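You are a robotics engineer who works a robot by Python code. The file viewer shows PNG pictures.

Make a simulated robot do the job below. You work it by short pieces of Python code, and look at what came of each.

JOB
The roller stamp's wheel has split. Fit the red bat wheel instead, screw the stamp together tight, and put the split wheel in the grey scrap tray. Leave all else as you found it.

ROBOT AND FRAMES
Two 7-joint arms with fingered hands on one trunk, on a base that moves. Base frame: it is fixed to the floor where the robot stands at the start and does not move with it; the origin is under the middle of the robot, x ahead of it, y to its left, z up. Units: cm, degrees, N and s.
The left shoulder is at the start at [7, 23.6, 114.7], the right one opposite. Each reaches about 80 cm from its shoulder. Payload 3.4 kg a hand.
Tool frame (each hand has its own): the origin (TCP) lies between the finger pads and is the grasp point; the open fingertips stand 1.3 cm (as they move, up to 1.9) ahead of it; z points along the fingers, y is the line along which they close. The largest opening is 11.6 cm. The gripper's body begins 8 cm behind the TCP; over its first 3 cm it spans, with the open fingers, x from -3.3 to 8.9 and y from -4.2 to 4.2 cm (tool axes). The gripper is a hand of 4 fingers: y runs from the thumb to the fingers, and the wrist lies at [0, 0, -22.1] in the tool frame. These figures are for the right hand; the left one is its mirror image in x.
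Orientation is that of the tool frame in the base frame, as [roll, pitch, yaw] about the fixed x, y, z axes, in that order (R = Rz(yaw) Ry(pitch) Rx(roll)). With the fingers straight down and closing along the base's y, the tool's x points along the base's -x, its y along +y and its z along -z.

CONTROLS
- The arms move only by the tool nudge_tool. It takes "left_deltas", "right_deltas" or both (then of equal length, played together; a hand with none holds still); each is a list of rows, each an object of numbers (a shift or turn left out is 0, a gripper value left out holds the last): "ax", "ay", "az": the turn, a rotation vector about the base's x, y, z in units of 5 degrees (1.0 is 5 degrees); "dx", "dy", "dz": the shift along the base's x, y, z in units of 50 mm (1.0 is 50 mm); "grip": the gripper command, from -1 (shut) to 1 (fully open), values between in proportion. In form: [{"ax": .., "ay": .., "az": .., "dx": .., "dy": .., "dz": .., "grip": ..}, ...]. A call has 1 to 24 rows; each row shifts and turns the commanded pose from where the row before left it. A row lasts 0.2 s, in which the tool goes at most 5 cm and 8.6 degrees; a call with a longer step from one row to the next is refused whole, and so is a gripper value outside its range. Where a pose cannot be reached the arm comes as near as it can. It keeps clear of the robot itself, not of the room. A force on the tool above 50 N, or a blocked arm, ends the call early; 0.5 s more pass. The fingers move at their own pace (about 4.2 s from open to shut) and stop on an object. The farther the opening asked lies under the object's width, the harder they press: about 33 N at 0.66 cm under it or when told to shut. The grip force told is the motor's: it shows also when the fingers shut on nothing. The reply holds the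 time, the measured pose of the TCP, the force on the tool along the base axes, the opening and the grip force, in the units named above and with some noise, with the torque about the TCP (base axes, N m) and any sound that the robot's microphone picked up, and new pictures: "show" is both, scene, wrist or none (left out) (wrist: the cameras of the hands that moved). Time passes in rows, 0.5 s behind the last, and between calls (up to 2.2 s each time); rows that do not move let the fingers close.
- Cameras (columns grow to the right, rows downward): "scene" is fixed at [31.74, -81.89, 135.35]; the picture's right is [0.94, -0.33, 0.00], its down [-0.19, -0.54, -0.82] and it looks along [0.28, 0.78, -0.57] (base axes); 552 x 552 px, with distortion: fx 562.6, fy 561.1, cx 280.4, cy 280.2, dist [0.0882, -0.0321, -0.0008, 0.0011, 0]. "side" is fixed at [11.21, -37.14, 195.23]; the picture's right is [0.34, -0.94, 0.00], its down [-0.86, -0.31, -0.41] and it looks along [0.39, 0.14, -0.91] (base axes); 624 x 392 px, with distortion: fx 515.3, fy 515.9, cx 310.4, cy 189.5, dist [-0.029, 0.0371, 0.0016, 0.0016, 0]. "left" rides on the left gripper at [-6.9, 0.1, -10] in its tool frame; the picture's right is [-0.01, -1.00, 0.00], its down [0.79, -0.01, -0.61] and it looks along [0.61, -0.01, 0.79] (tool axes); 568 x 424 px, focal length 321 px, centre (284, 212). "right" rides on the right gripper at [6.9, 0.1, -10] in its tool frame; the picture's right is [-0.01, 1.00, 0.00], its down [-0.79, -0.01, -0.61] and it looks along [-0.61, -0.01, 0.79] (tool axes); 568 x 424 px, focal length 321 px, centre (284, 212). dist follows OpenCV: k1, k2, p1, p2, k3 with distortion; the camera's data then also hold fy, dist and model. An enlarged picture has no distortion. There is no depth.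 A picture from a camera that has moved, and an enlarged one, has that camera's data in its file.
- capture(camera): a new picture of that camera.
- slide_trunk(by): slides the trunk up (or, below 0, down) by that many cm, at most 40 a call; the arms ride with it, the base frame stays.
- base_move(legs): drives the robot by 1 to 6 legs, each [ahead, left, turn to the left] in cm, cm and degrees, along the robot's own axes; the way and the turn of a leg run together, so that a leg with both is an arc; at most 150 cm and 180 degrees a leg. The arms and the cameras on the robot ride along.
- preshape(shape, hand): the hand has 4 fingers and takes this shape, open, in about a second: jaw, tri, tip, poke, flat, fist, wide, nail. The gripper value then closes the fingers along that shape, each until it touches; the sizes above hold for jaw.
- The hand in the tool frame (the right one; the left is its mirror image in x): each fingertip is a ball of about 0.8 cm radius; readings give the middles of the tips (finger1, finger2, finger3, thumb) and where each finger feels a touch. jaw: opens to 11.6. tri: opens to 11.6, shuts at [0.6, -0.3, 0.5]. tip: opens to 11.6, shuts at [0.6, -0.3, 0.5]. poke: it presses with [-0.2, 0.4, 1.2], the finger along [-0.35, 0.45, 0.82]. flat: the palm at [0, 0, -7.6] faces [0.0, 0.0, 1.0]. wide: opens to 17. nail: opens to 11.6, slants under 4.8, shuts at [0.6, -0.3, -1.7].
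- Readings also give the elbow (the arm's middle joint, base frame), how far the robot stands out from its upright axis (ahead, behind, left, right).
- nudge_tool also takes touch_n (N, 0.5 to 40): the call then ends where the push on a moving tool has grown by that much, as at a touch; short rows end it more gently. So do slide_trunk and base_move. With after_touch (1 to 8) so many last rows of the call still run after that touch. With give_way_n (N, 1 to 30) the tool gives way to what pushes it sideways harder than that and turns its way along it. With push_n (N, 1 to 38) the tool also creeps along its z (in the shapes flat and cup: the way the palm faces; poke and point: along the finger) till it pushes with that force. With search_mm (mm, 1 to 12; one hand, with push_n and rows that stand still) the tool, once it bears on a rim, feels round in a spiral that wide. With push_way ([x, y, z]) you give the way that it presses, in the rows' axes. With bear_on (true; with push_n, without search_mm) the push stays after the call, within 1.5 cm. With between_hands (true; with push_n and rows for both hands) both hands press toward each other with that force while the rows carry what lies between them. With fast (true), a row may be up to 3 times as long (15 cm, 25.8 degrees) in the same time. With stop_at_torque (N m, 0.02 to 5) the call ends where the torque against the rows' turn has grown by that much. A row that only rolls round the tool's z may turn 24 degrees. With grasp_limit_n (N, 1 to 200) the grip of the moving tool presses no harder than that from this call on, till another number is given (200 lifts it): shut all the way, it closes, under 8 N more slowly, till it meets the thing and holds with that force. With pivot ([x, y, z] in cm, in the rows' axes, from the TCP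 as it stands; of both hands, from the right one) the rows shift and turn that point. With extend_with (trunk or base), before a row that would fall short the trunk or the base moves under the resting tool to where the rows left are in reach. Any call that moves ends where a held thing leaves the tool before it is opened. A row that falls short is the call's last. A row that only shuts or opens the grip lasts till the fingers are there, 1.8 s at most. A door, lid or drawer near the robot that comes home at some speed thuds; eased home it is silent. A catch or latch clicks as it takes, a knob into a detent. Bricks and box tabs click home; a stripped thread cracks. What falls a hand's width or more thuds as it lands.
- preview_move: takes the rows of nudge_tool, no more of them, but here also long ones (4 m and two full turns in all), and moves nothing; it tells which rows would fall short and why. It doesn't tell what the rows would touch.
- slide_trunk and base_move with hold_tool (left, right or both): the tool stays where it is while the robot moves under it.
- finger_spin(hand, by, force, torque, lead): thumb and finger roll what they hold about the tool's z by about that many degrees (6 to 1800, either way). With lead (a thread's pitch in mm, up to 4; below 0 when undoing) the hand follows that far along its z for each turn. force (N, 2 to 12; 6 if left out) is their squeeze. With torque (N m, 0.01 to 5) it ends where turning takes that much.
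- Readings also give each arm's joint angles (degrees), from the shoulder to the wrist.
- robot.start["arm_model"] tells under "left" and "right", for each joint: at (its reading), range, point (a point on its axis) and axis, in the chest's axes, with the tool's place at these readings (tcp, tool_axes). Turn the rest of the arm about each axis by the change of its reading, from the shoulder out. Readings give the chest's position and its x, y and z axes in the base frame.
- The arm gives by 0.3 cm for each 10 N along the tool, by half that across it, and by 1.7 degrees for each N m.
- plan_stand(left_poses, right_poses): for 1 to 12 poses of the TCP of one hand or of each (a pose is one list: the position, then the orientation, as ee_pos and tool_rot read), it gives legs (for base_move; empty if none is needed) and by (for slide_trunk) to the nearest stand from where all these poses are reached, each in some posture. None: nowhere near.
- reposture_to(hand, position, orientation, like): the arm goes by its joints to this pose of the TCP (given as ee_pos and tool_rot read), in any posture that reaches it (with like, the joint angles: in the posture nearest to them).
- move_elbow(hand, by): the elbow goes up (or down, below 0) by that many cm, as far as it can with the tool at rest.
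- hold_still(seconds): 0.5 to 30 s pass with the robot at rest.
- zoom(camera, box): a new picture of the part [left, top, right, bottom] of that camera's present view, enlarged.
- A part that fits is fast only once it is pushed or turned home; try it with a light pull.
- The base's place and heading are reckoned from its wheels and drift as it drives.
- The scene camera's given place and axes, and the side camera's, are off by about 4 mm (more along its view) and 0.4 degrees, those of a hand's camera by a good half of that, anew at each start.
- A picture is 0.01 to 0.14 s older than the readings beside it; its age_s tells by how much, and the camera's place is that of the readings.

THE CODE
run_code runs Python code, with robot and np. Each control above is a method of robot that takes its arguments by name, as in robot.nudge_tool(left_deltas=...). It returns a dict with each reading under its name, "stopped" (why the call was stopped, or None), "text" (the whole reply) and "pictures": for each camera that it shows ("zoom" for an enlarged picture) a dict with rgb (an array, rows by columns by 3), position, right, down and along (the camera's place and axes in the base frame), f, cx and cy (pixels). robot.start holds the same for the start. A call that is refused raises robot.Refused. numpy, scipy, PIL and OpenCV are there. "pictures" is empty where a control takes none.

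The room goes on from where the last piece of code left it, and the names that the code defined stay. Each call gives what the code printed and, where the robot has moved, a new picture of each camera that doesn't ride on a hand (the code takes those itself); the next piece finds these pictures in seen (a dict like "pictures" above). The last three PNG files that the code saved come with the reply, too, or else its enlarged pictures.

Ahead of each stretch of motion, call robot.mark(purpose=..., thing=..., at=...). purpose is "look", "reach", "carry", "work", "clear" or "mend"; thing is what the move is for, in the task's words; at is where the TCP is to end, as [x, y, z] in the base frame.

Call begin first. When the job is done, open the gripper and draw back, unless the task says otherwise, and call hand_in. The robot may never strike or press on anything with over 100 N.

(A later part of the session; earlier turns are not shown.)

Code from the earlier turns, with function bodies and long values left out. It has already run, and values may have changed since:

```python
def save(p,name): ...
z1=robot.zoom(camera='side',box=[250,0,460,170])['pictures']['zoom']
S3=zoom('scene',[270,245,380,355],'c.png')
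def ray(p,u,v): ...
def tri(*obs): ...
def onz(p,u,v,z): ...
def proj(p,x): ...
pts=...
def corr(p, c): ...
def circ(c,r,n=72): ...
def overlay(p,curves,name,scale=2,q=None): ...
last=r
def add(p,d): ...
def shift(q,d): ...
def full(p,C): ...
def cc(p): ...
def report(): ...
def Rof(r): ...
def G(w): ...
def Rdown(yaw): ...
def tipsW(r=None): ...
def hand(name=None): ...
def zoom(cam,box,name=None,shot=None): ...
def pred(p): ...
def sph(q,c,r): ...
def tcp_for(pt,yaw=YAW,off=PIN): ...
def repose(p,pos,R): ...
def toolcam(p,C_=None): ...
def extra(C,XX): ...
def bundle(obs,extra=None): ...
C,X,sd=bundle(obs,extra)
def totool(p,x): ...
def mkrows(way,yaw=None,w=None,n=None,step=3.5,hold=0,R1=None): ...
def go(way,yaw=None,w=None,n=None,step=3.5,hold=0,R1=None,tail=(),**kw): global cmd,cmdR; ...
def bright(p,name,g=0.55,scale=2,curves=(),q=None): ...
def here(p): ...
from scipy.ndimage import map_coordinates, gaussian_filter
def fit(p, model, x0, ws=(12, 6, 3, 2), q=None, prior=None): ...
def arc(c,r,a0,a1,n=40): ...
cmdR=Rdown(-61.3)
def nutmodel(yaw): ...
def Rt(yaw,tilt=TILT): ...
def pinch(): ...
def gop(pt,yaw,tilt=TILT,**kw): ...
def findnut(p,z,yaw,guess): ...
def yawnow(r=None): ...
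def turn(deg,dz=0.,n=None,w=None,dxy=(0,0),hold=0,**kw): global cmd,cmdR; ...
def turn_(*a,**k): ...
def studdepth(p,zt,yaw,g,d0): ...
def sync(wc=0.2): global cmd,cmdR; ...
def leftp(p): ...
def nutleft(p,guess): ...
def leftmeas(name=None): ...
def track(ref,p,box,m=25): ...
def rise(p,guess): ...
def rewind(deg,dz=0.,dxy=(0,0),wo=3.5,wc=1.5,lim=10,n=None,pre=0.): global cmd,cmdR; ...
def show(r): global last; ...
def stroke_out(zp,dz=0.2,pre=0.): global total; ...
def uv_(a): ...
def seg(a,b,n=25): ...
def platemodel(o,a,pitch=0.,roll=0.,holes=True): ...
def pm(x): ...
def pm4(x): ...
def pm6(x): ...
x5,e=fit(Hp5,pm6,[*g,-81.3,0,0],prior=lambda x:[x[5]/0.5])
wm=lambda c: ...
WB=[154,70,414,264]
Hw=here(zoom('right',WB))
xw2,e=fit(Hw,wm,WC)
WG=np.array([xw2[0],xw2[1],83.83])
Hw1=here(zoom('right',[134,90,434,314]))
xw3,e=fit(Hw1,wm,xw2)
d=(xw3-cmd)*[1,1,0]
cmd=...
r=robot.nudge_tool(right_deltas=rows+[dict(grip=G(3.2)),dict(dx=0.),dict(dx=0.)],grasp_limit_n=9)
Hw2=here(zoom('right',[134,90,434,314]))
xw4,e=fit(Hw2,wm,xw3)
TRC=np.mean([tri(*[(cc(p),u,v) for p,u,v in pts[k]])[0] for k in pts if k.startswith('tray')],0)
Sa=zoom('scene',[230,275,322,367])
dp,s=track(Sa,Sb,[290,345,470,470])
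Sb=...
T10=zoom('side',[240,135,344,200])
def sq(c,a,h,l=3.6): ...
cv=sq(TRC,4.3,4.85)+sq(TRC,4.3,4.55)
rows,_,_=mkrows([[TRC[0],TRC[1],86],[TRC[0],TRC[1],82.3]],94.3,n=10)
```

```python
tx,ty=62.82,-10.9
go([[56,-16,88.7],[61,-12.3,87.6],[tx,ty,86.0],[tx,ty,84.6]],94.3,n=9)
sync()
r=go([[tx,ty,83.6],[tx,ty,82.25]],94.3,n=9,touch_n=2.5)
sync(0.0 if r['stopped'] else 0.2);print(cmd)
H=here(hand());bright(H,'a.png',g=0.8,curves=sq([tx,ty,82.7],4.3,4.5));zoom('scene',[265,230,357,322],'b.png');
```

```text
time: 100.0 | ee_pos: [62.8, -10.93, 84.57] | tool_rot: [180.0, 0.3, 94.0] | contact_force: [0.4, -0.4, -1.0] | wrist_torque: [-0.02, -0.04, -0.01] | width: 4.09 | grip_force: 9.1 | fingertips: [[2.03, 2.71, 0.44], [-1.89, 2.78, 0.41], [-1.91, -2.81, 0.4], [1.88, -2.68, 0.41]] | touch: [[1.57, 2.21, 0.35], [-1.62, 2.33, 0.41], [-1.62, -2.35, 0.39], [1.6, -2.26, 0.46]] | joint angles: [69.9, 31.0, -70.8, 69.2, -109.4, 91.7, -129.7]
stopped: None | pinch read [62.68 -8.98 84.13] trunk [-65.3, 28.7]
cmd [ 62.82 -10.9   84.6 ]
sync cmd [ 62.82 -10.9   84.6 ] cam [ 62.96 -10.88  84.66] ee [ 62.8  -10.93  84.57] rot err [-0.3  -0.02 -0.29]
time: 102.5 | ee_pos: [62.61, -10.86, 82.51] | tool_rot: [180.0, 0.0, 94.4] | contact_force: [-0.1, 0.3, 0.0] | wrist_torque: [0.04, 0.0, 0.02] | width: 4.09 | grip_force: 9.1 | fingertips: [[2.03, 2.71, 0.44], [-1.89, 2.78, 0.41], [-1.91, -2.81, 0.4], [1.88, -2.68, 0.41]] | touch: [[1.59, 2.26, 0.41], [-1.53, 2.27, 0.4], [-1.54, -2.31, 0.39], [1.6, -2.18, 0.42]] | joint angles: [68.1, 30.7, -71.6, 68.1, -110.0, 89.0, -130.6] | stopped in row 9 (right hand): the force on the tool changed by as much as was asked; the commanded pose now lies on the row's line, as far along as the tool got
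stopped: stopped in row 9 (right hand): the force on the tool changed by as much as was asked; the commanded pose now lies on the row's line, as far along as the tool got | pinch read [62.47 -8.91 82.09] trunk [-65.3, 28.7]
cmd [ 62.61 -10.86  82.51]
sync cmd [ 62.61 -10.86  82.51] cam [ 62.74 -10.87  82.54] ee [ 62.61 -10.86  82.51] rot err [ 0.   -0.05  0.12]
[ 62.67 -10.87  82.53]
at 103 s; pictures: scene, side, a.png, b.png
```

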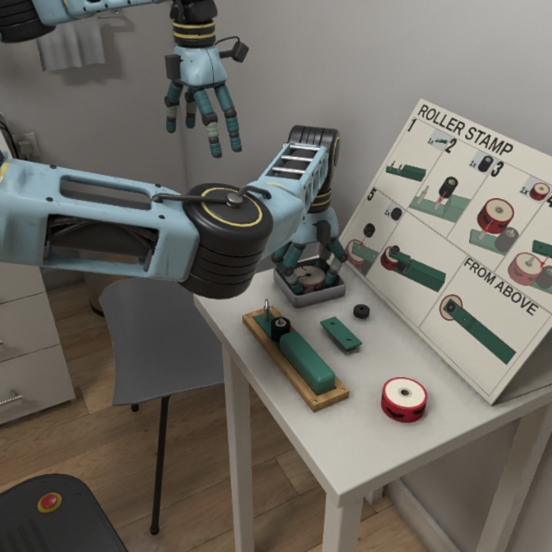

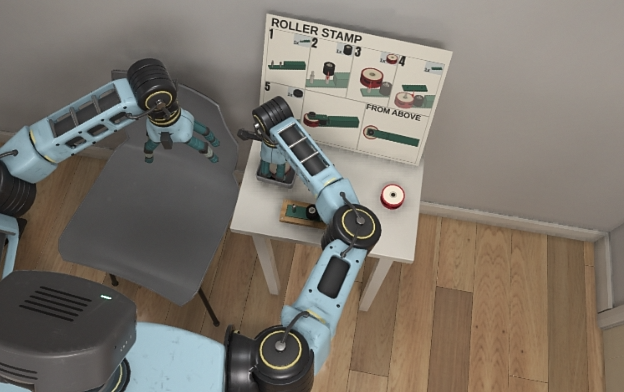

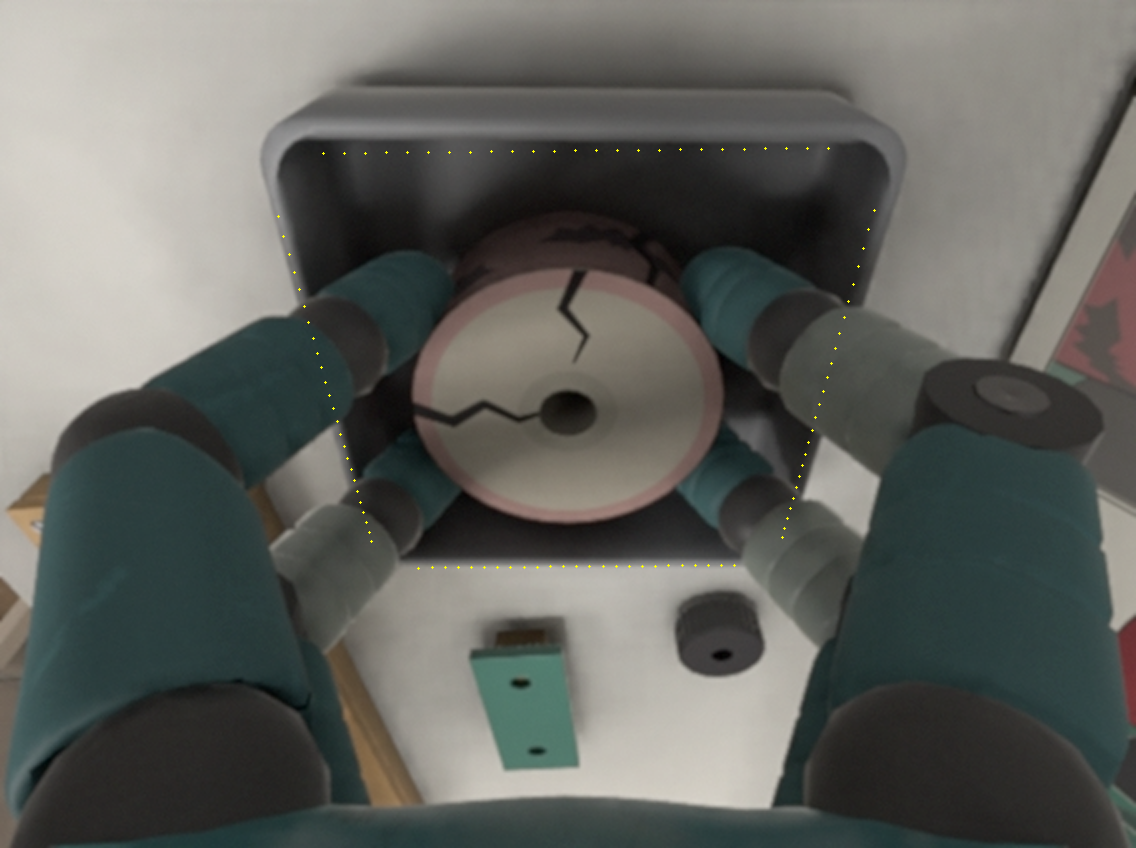

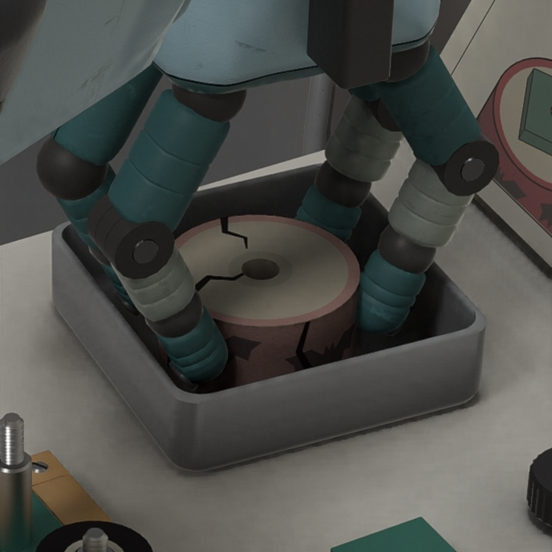

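```python
S10=zoom('scene',[230,275,322,367]);T11=zoom('side',[270,180,374,245]);L16=leftmeas()
ST=np.array([52.87,-18.37,85.45]);P2=np.array([53.52,-22.63,84.79])
pinsm=lambda a,b:[circ(a,0.21,16),circ(b,0.21,16)]
bright(L16,'c.png',g=0.8,curves=pinsm(ST,P2))
RG=np.array([64.24,-39.47,82.25])
rows,_,_=mkrows([cmd+[0,0,4],RG+[0,0,4],RG],88,n=16);print(robot.preview_move(right_deltas=rows)['text'])
robot.mark(purpose='clear',thing="the split wheel",at=(cmd+[0,0,2.4]).round(2).tolist())
r=robot.nudge_tool(right_deltas=[dict(dx=0.02,grip=G(5.0)),dict(grip=G(5.0)),dict(dz=0.08),dict(dz=0.16),dict(dz=0.24)]);show(r);cmd=cmd+[0.1,0,2.4]
robot.mark(purpose='reach',thing="the red bat wheel",at=RG.round(2).tolist())
go([[62.8,-12,86.3],[63,-18,87],[63.9,-33,87],[64.2,-38.5,86.3],RG+[0,0,2.7]],88,w=6.2,n=11)
sync();print(cmd)
Hr=here(zoom('right',WB));xr,e=fit(Hr,wm,[64.24,-39.47,82.62]);print(xr,e)
bright(Hr,'a.png',g=0.7,curves=wm(xr),scale=1);zoom('scene',[265,230,357,322],'b.png');
```

```text
every row is in reach
right fingertips at the last pose, as now bent (base frame): [[67.1, -37.8, 81.7], [67.0, -41.6, 81.7], [61.4, -41.3, 81.7], [61.7, -37.6, 81.7]]
time: 104.0 | ee_pos: [62.83, -10.83, 84.68] | tool_rot: [180.0, -0.1, 94.4] | contact_force: [-0.5, 1.5, 0.2] | wrist_torque: [0.0, 0.01, 0.0] | width: 4.93 | grip_force: 0.0 | fingertips: [[1.95, 3.25, 0.43], [-1.89, 3.21, 0.37], [-1.92, -3.19, 0.52], [1.9, -3.29, 0.43]] | joint angles: [70.2, 31.2, -70.9, 69.4, -109.0, 91.4, -130.2]
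stopped: None | pinch read [62.66 -8.91 84.25] trunk [-65.3, 28.7]
time: 106.6 | ee_pos: [64.21, -39.6, 84.84] | tool_rot: [-179.9, 0.0, 88.1] | contact_force: [-0.3, 0.7, -0.4] | wrist_torque: [-0.01, -0.03, 0.0] | width: 6.08 | grip_force: 0.0 | fingertips: [[1.95, 3.9, 0.48], [-1.87, 3.87, 0.44], [-1.89, -3.89, 0.59], [1.89, -3.83, 0.36]] | joint angles: [62.0, 68.2, -65.4, 75.9, -99.4, 86.0, -152.8]
stopped: None | pinch read [ 64.31 -37.68  84.42] trunk [-65.3, 28.7]
cmd [ 64.24 -39.47  84.95]
sync cmd [ 64.24 -39.47  84.95] cam [ 64.38 -39.48  84.94] ee [ 64.21 -39.6   84.84] rot err [0.01 0.18 0.04]
[ 64.28 -39.53  84.9 ]
[ 64.36 -39.36  83.42] 1.8351431485541525e-12
at 107 s; pictures: scene, side, c.png, a.png, b.png
```

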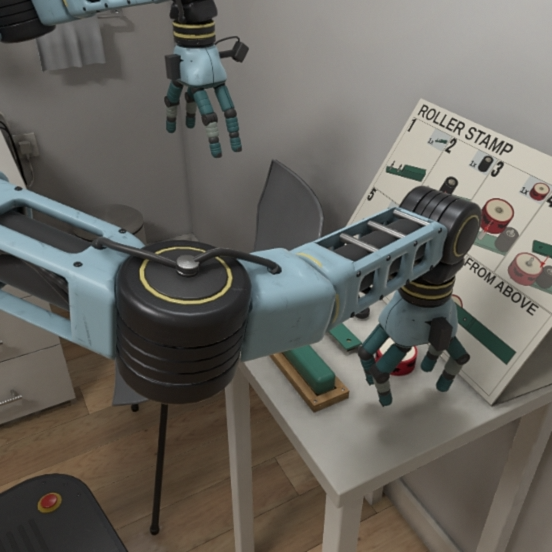

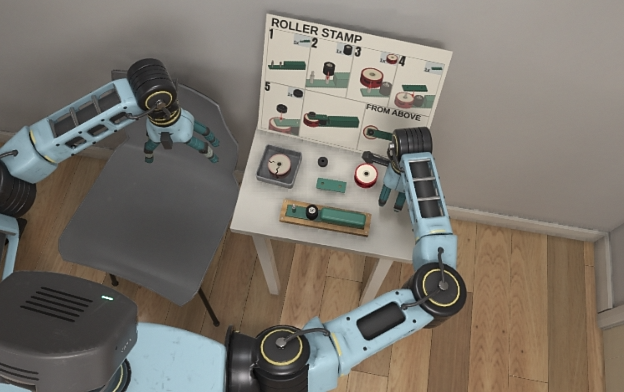

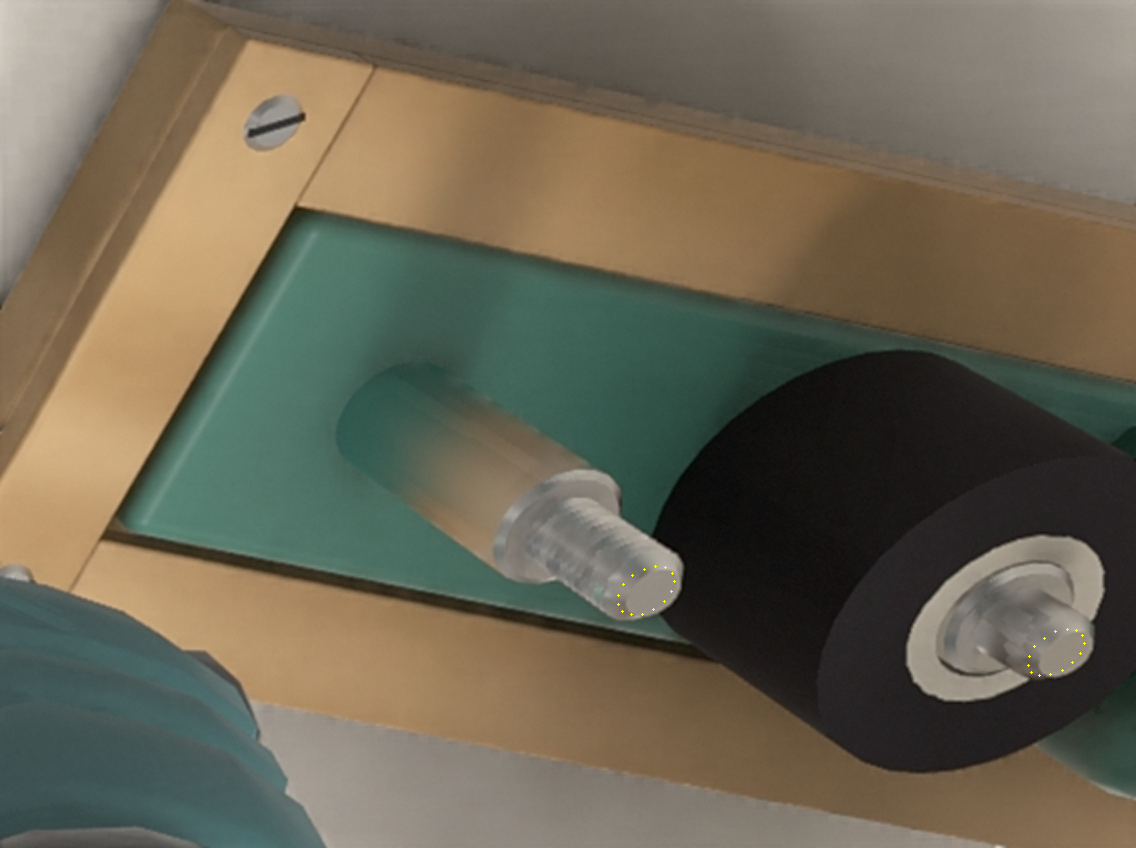

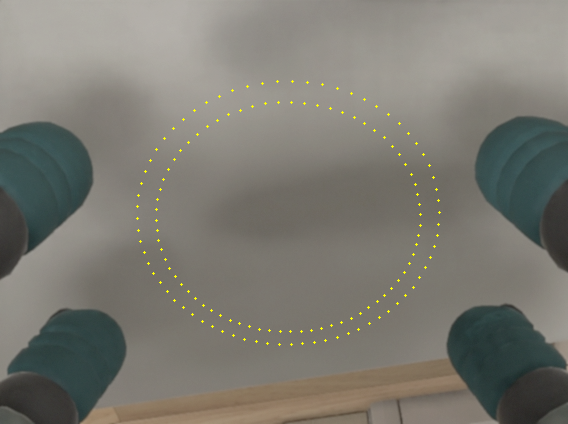

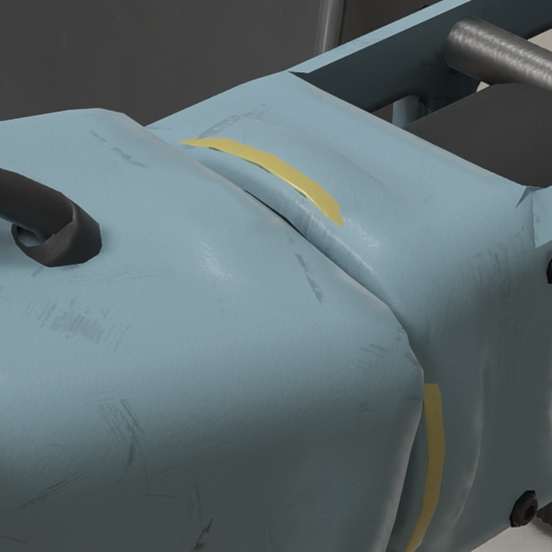

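```python
T12=zoom('side',[300,140,404,205]);T13=zoom('side',[240,130,440,255],'c.png')
g=onz(cc(T12),(365.5-300)*6,(174-140)*6,82.62)
xr,e=fit(T12,lambda x:wm([x[0],x[1],82.62]),g[:2]);print(g,xr,e)
print(fit(T12,wm,[*xr,82.62],ws=(4,2)))
bright(T12,'a.png',g=0.9,curves=wm([*xr,82.62])+platemodel(x5[:3],x5[3])+[circ([67.88,-20.52,81.55],1.25)])
hand('b.png');print(last['text'])
```

```text
[ 67.27 -31.7   82.62] [ 67.49 -31.83] 0.041776893200024603
(array([ 67.37, -31.84,  82.86]), 0.04362043246783803)
time: 106.6
left_ee_pos: [49.96, 4.23, 103.22]
left_tool_rot: [179.8, -0.1, -160.7]
left_contact_force: [-0.7, -0.1, -0.4]
left_wrist_torque: [-0.02, -0.05, 0.01]
left_width: 11.6
left_grip_force: 0.1
left_shape: jaw
left_fingertips: [[-1.83, 6.64, 0.55], [1.88, 6.56, 0.5], [1.95, -6.63, 0.47], [-1.91, -6.59, 0.47]]
left_joint angles: [99.2, 5.9, -82.6, 68.2, -84.5, 101.0, -26.6]
left_elbow: [26.36, 22.83, 119.19]
right_ee_pos: [64.21, -39.6, 84.84]
right_tool_rot: [-179.9, 0.0, 88.1]
right_contact_force: [-0.3, 0.7, -0.4]
right_wrist_torque: [-0.01, -0.03, 0.0]
right_width: 6.08
right_grip_force: 0.0
right_shape: tip
right_fingertips: [[1.95, 3.9, 0.48], [-1.87, 3.87, 0.44], [-1.89, -3.89, 0.59], [1.89, -3.83, 0.36]]
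right_joint angles: [62.0, 68.2, -65.4, 75.9, -99.4, 86.0, -152.8]
right_elbow: [35.04, -49.58, 109.58]
right joints allow a turn about the tool's z of: [320.0, -20.0]
trunk travel left (down, up): [-65.3, 28.7]
robot x, y, heading: [1.61, -10.87, 18.9]
stands out: [59.8, 26.3, 30.1, 55.0]
chest position: [2.29, -10.68, 114.74]
chest axes: [[0.9441, 0.3297, -0.0031], [-0.3297, 0.9441, 0.0018], [0.0036, -0.0007, 1.0]]
at 107 s; pictures: c.png, a.png, b.png
```

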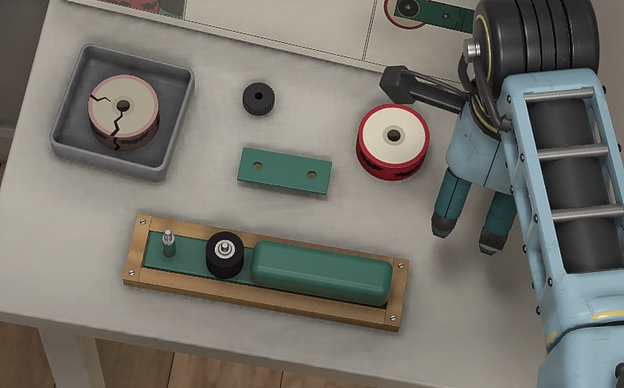

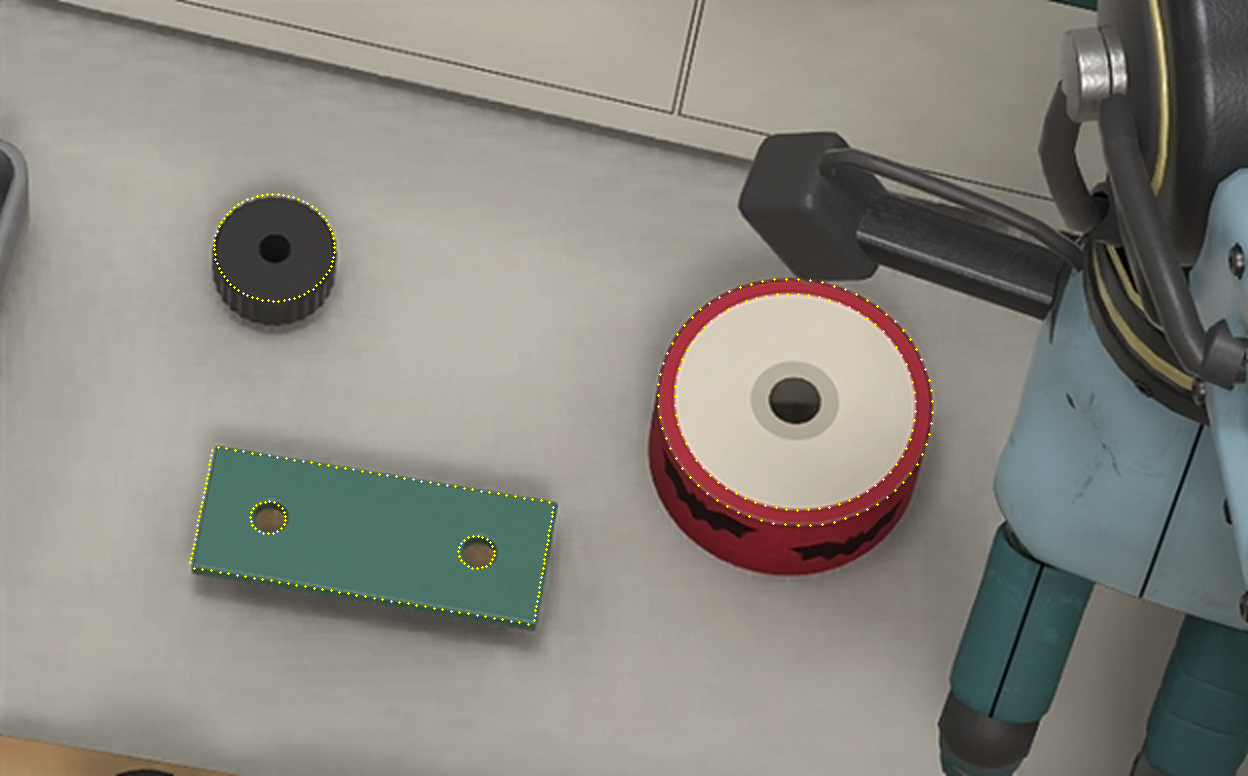

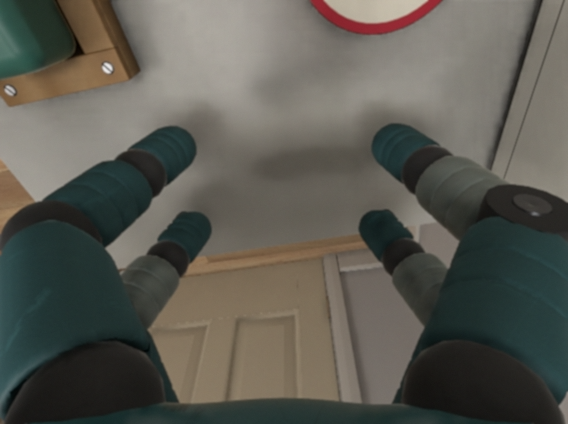

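```python
Zs=zoom('scene',[380,70,472,162]);
print('board top',tri((cc(Zs),(419-380)*6,(98-70)*6),(cc(z1),111,31)))
RG=np.array([67.49,-31.83,82.25])
robot.mark(purpose='reach',thing="the red bat wheel",at=RG.round(2).tolist())
go([[65.8,-35.6,85.3],RG+[0,0,2.7]],93,n=5)
sync();print(cmd)
Hr=here(zoom('right',WB));xr,e=fit(Hr,wm,[*RG[:2],82.62]);print(xr,e)
bright(Hr,'a.png',g=0.7,curves=wm(xr),scale=1);hand('b.png');
```

```text
board top (array([ 86.12,  -0.48, 106.72]), [0.22, 0.22])
time: 108.3 | ee_pos: [67.5, -31.92, 84.85] | tool_rot: [-180.0, 0.1, 92.9] | contact_force: [-0.3, 0.0, -0.1] | wrist_torque: [0.0, 0.01, 0.04] | width: 6.08 | grip_force: 0.1 | fingertips: [[1.95, 3.9, 0.48], [-1.87, 3.87, 0.44], [-1.89, -3.89, 0.59], [1.89, -3.83, 0.36]] | joint angles: [67.1, 53.7, -66.7, 66.3, -104.0, 88.7, -153.7]
stopped: None | pinch read [ 67.44 -30.    84.43] trunk [-65.3, 28.7]
cmd [ 67.49 -31.83  84.95]
sync cmd [ 67.49 -31.83  84.95] cam [ 67.69 -31.88  84.86] ee [ 67.5  -31.92  84.85] rot err [-0.01  0.04 -0.11]
[ 67.58 -31.89  84.87]
[ 67.56 -31.79  82.6 ] 0.2452125189345967
at 108 s; pictures: scene, side, a.png, b.png
```

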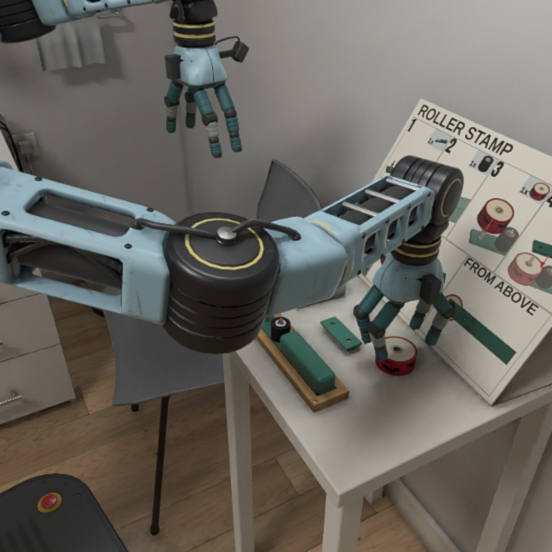

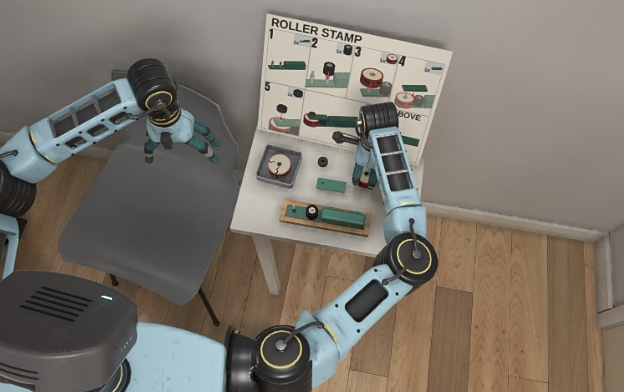

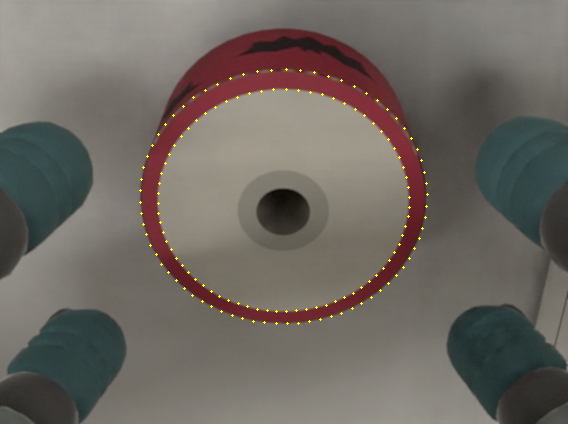

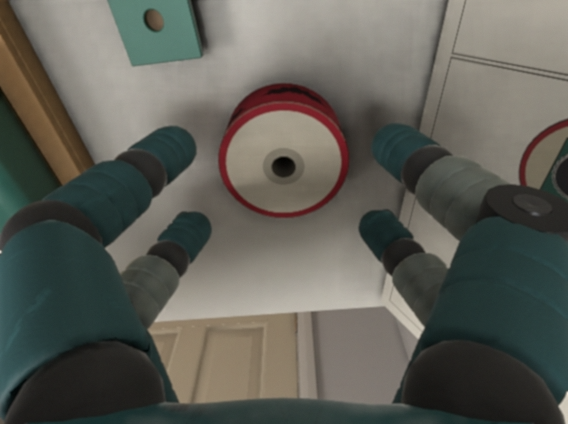

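```python
RG=np.array([xr[0],xr[1]-0.04,82.22])
go([RG+[0,0,1.3],RG],93,n=5,touch_n=3)
sync();WB2=[134,90,434,314]
Hr1=here(zoom('right',WB2));xr1,e=fit(Hr1,wm,xr);print('wheel',xr1,e,'rel',xr1-cmd)
d=(xr1-cmd)*[1,1,0]
assert 0.01<e<0.6 and np.linalg.norm(d)<0.4
rows=([dict(dx=d[0]/5,dy=d[1]/5,grip=G(5.2))] if np.linalg.norm(d)>0.08 else [])
if rows: cmd=cmd+d
r=robot.nudge_tool(right_deltas=rows+[dict(grip=G(3.2)),dict(dx=0.),dict(dx=0.)],grasp_limit_n=9);show(r)
Hr2=here(zoom('right',WB2));xr2,e=fit(Hr2,wm,xr1);print('wheel',xr2,e,'rel',xr2-cmd)
bright(Hr2,'a.png',g=0.7,curves=wm(xr2),scale=1)
S11=zoom('scene',[230,275,322,367]);T14=zoom('side',[270,180,374,245]);L17=leftmeas()
print(track(L16,L17,[240,220,350,320]),track(L16,L17,[110,35,170,90]))
bright(T14,'b.png',g=0.9,curves=pinsm(ST,P2))
```

```text
time: 110.0 | ee_pos: [67.5, -31.85, 82.21] | tool_rot: [-180.0, 0.0, 92.8] | contact_force: [-0.6, -0.3, -0.5] | wrist_torque: [0.03, 0.03, 0.01] | width: 6.08 | grip_force: 0.0 | fingertips: [[1.95, 3.9, 0.48], [-1.87, 3.87, 0.44], [-1.89, -3.89, 0.59], [1.89, -3.83, 0.36]] | joint angles: [64.9, 52.5, -67.4, 64.3, -104.5, 85.4, -154.3]
stopped: None | pinch read [ 67.44 -29.93  81.79] trunk [-65.3, 28.7]
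cmd [ 67.56 -31.83  82.22]
sync cmd [ 67.56 -31.83  82.22] cam [ 67.62 -31.72  82.26] ee [ 67.5  -31.85  82.21] rot err [-0.01  0.01 -0.19]
wheel [ 67.53 -31.75  82.56] 0.2437057342876875 rel [-0.03  0.04  0.32]
time: 111.2 | ee_pos: [67.52, -31.85, 82.19] | tool_rot: [180.0, 0.1, 92.9] | contact_force: [0.1, 0.0, 0.0] | mean force: [-0.27, 0.07, -0.01] | wrist_torque: [-0.01, 0.01, -0.01] | width: 4.04 | grip_force: 9.2 | fingertips: [[1.87, 2.75, 0.37], [-1.93, 2.75, 0.37], [-1.85, -2.78, 0.38], [1.86, -2.76, 0.45]] | touch: [[1.49, 2.36, 0.39], [-1.59, 2.31, 0.37], [-1.6, -2.27, 0.39], [1.57, -2.21, 0.43]] | joint angles: [64.9, 52.5, -67.4, 64.3, -104.5, 85.3, -154.3]
stopped: None | pinch read [ 67.42 -29.99  81.78] trunk [-65.3, 28.7]
wheel [ 67.58 -31.79  82.6 ] 0.23678876876249766 rel [0.02 0.   0.37]
(array([-1.44, -0.69]), 0.94) (array([-1.69, -0.69]), 0.99)
at 111 s; pictures: scene, side, a.png, b.png
```

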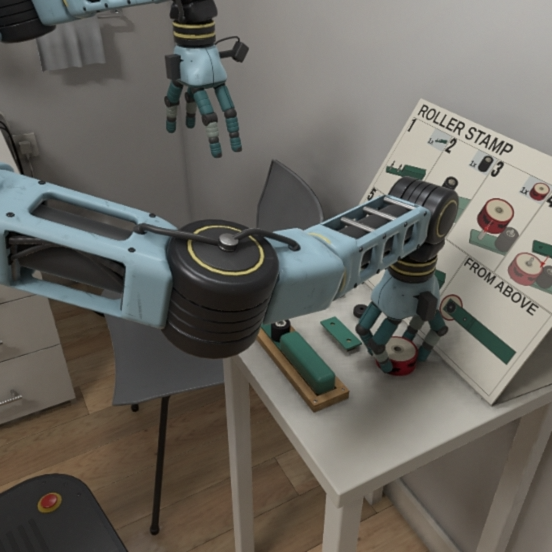

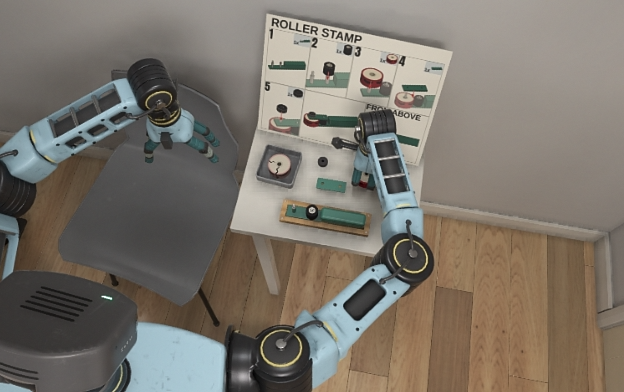

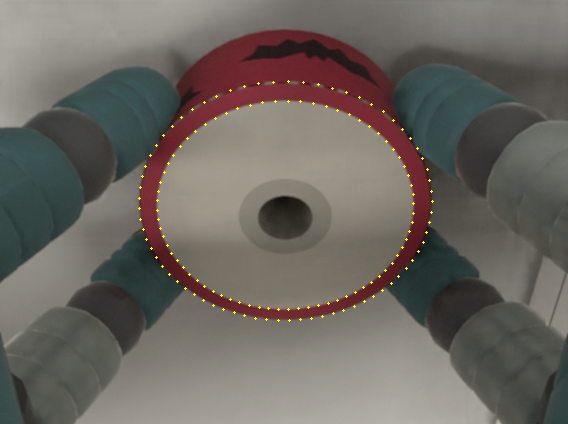

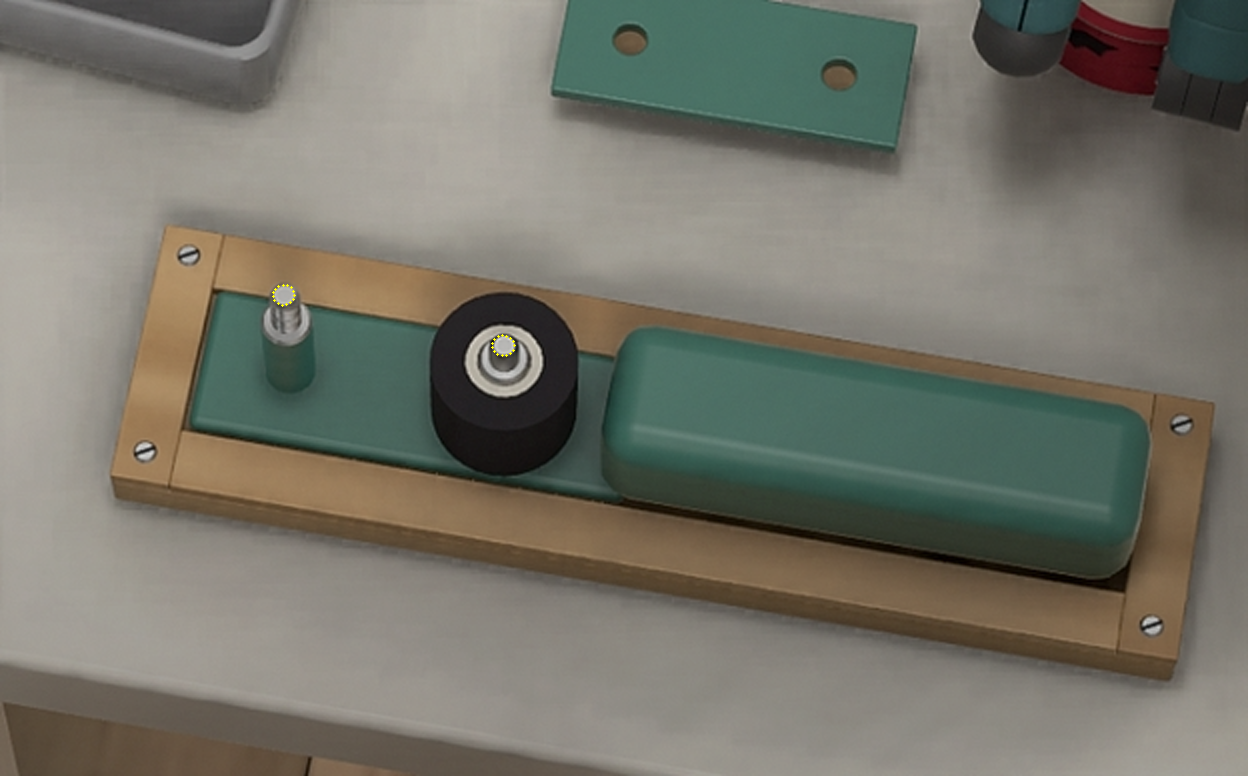

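```python
SA=X['screw A'].copy();SD=onz(cc(T14),94.5,127.5,81.47);print(SA,SD,onz(cc(T14),72.5,226,81.47))
def blob(p,x,R=0.42):
    q=cc(p);g=np.linspace(-R,R,61);x=np.array(x,float)
    for _ in range(3):
        Pw=x+np.stack([*np.meshgrid(g,g),np.zeros((61,61))],-1);uv=proj(q,Pw.reshape(-1,3))
        c=np.stack([map_coordinates(np.asarray(p['rgb'])[...,k].astype(float),[uv[:,1]-.5,uv[:,0]-.5],order=1) for k in range(3)],1)
        w=np.clip((c[:,2]/(c[:,0]+1)-0.62)/0.15,0,1)*(np.linalg.norm(Pw.reshape(-1,3)-x,axis=1)<R)
        x=(Pw.reshape(-1,3)*w[:,None]).sum(0)/w.sum()
    return x
def screws(p): return np.array([blob(p,SA)-SA,blob(p,SD)-SD])[:,:2]
def pintop(p,g): 
    x,e=fit(p,lambda x:[circ([x[0],x[1],g[2]],0.21,24)],g[:2],ws=(6,3,2));return np.array([*x,g[2]])
for p,w_ in ((Hw,xw2),(Hw1,xw3),(Hw2,xw4)):
    s=screws(p);print(s.tolist(),'old wheel',w_[:2]-s.mean(0),'stud',pintop(p,ST+[*s.mean(0),0])[:2]-s.mean(0))
robot.mark(purpose='carry',thing="the red bat wheel",at=[52.87,-18.37,83.66])
go([cmd+[-0.2,0.2,2.5],[64.5,-29,87.5],[58,-22.8,88.7],[54,-19.3,88.5],[52.87,-18.37,88.0]],98.5,n=12)
sync()
Hr3=here(zoom('right',[134,50,434,274]));s=screws(Hr3);xr3,e=fit(Hr3,wm,cmd+[0,0,0.37]);print(s,'wheel',xr3-[*s.mean(0),0],e)
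bright(Hr3,'a.png',g=0.7,curves=wm(xr3)+[circ(SA+[*s[0],0],0.22,16),circ(SD+[*s[1],0],0.22,16)],scale=1)
zoom('scene',[230,275,322,367],'b.png');
```

```text
[ 50.31 -16.25  81.47] [ 54.58 -15.6   81.47] [ 50.33 -16.25  81.47]
[[0.02249943963405343, -0.0018577281438716398], [0.019445364746964344, 0.010961286583132335]] old wheel [ 52.88 -18.39] stud [ 52.87 -18.42]
[[-0.06246453202016511, 0.10578079739180524], [-0.08205483771031652, 0.11448335742113613]] old wheel [ 52.89 -18.43] stud [ 52.86 -18.41]
[[-0.05779790846543165, 0.09621436552594886], [-0.07479830247068975, 0.10766338420106258]] old wheel [ 52.93 -18.44] stud [ 52.88 -18.43]
time: 114.0 | ee_pos: [52.73, -18.38, 88.04] | tool_rot: [179.7, 0.1, 98.6] | contact_force: [0.1, 0.2, -0.9] | wrist_torque: [0.04, 0.03, 0.02] | width: 4.04 | grip_force: 8.8 | fingertips: [[1.87, 2.75, 0.37], [-1.93, 2.75, 0.37], [-1.85, -2.78, 0.38], [1.86, -2.76, 0.45]] | touch: [[1.59, 2.3, 0.4], [-1.61, 2.35, 0.4], [-1.62, -2.22, 0.36], [1.64, -2.18, 0.39]] | joint angles: [64.1, 56.5, -67.0, 108.9, -103.3, 95.3, -120.4]
stopped: None | pinch read [ 52.45 -16.54  87.63] trunk [-65.3, 28.7]
cmd [ 52.87 -18.37  88.  ]
sync cmd [ 52.87 -18.37  88.  ] cam [ 52.64 -18.38  88.03] ee [ 52.73 -18.38  88.04] rot err [-0.06 -0.26  0.06]
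[[-0.02  0.06]
 [-0.05  0.06]] wheel [ 52.78 -18.43  88.4 ] 0.22469526157168618
at 114 s; pictures: scene, side, a.png, b.png
```

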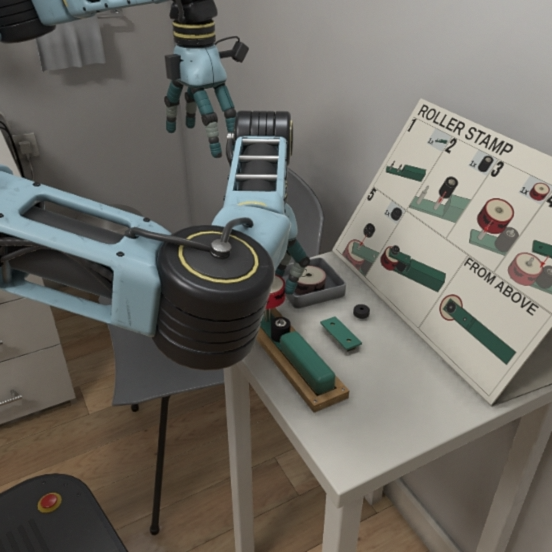

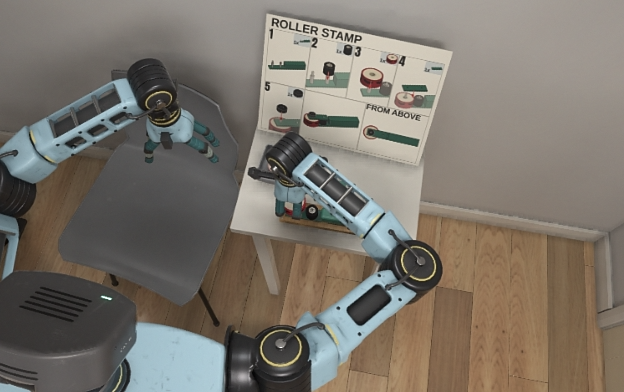

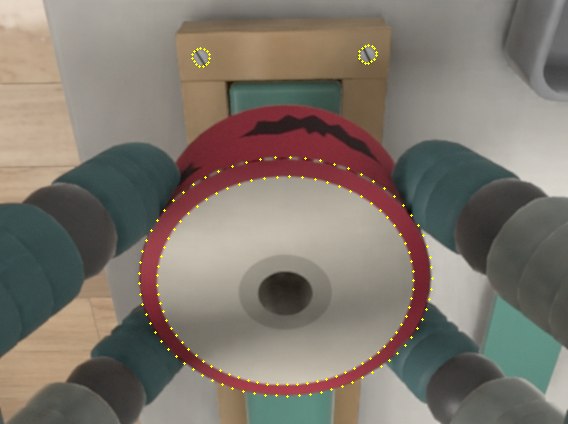

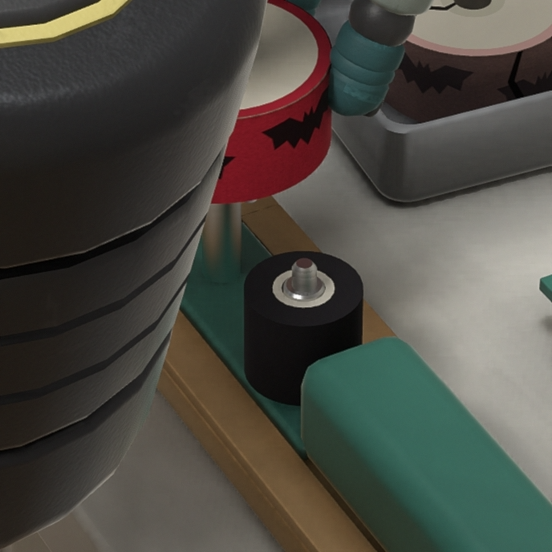

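```python
AIM=np.array([52.87,-18.39])
def wheel_err():
    global Hr3
    Hr3=here(zoom('right',[134,70,434,294]));s=screws(Hr3);x,e=fit(Hr3,wm,cmd+[0,0,0.37]);w=x-[*s.mean(0),0];print('screws',s.ravel(),'wheel',w,round(e,2))
    bright(Hr3,'a.png',g=0.7,curves=wm(x)+[circ(SA+[*s[0],0],0.22,16),circ(SD+[*s[1],0],0.22,16)],scale=1)
    return AIM-w[:2]
d=AIM-np.array([52.78,-18.43])
r=go([cmd+[*d,-0.5],cmd+[*d,-1.45]],98.5,n=5,touch_n=2.5);sync();d=wheel_err()
if not r['stopped'] and np.linalg.norm(d)<0.2:
    r=go([cmd+[*d,-0.12],cmd+[*d,-1.3]],98.5,n=7,touch_n=2.5);sync();d=wheel_err()
zoom('scene',[230,275,322,367],'b.png');
```

```text
time: 115.7 | ee_pos: [52.94, -18.34, 86.68] | tool_rot: [179.7, 0.1, 98.6] | contact_force: [-0.2, 0.4, -1.1] | wrist_torque: [-0.02, -0.03, 0.01] | width: 4.04 | grip_force: 8.9 | fingertips: [[1.87, 2.75, 0.37], [-1.93, 2.75, 0.37], [-1.85, -2.78, 0.38], [1.86, -2.76, 0.45]] | touch: [[1.52, 2.3, 0.45], [-1.66, 2.3, 0.34], [-1.57, -2.34, 0.48], [1.58, -2.19, 0.37]] | joint angles: [62.9, 56.0, -67.9, 107.9, -104.7, 93.6, -120.9]
stopped: None | pinch read [ 52.66 -16.5   86.27] trunk [-65.3, 28.7]
cmd [ 52.81 -18.34  86.58]
sync cmd [ 52.81 -18.34  86.58] cam [ 53.01 -18.16  86.55] ee [ 52.94 -18.34  86.68] rot err [ 0.01 -0.24  0.09]
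screws [0.04 0.06 0.01 0.07] wheel [ 52.93 -18.33  86.98] 0.22
time: 117.6 | ee_pos: [52.89, -18.31, 85.3] | tool_rot: [-179.6, -0.2, 98.6] | contact_force: [-0.3, 0.5, 0.4] | wrist_torque: [0.02, 0.0, -0.02] | width: 4.04 | grip_force: 9.5 | fingertips: [[1.87, 2.75, 0.37], [-1.93, 2.75, 0.37], [-1.85, -2.78, 0.38], [1.86, -2.76, 0.45]] | touch: [[1.41, 2.27, 0.36], [-1.59, 2.27, 0.43], [-1.56, -2.25, 0.37], [1.57, -2.22, 0.45]] | joint angles: [61.6, 56.0, -68.5, 107.0, -105.3, 91.9, -121.6]
stopped: None | pinch read [ 52.6  -16.47  84.9 ] trunk [-65.3, 28.7]
cmd [ 52.88 -18.33  85.31]
sync cmd [ 52.88 -18.33  85.31] cam [ 52.94 -18.29  85.29] ee [ 52.89 -18.31  85.3 ] rot err [0.17 0.42 0.11]
screws [0.07 0.13 0.05 0.13] wheel [ 52.87 -18.44  85.65] 0.26
at 118 s; pictures: scene, side, a.png, b.png
```

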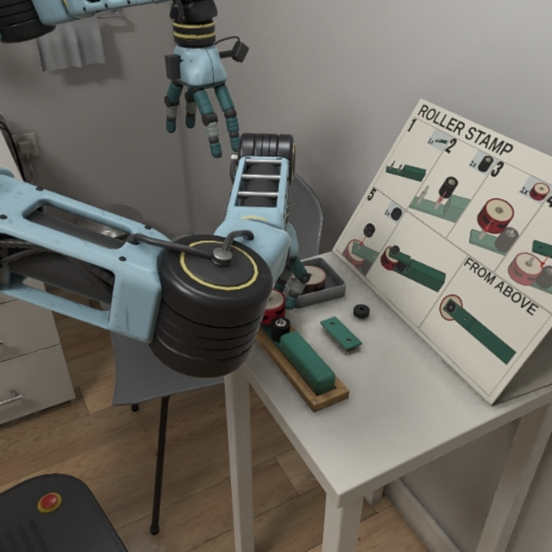

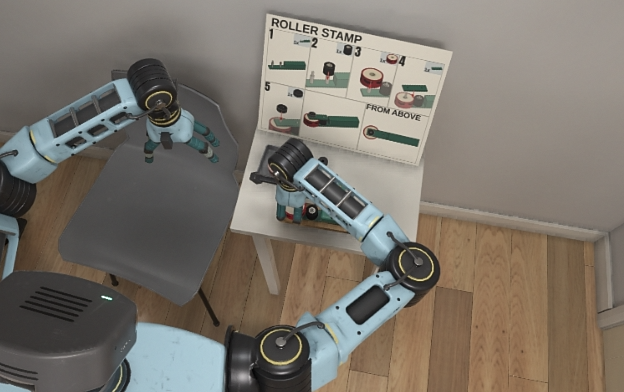

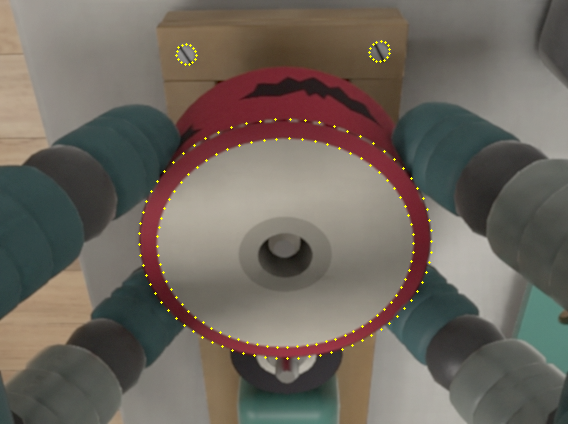

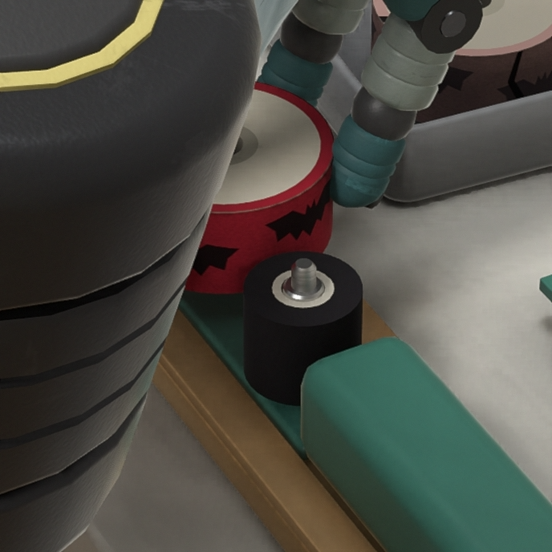

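```python
r=go([cmd+[0,0.02,-1.85]],98.5,n=8,touch_n=3.5);sync(0.0 if r['stopped'] else 0.2);d=wheel_err()
zoom('scene',[230,275,322,367],'b.png');
```

```text
time: 120.0 | ee_pos: [52.73, -18.36, 83.7] | tool_rot: [-180.0, -0.1, 98.5] | contact_force: [0.6, 0.6, 0.5] | wrist_torque: [0.05, 0.0, 0.04] | width: 4.05 | grip_force: 9.2 | fingertips: [[1.87, 2.75, 0.37], [-1.87, 2.67, 0.42], [-1.85, -2.78, 0.38], [1.86, -2.76, 0.45]] | touch: [[1.45, 2.32, 0.4], [-1.56, 2.33, 0.37], [-1.63, -2.29, 0.35], [1.63, -2.18, 0.38]] | joint angles: [60.2, 55.7, -69.5, 106.4, -107.1, 89.9, -121.7] | stopped in row 8 (right hand): the force on the tool changed by as much as was asked; the commanded pose now lies on the row's line, as far along as the tool got
stopped: stopped in row 8 (right hand): the force on the tool changed by as much as was asked; the commanded pose now lies on the row's line, as far along as the tool got | pinch read [ 52.45 -16.52  83.29] trunk [-65.3, 28.7]
cmd [ 52.73 -18.36  83.7 ]
sync cmd [ 52.73 -18.36  83.7 ] cam [ 52.89 -18.45  83.53] ee [ 52.73 -18.36  83.7 ] rot err [0.1  0.03 0.08]
screws [-0.06  0.08 -0.08  0.08] wheel [ 52.9  -18.46  84.02] 0.24
at 120 s; pictures: scene, side, a.png, b.png
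```

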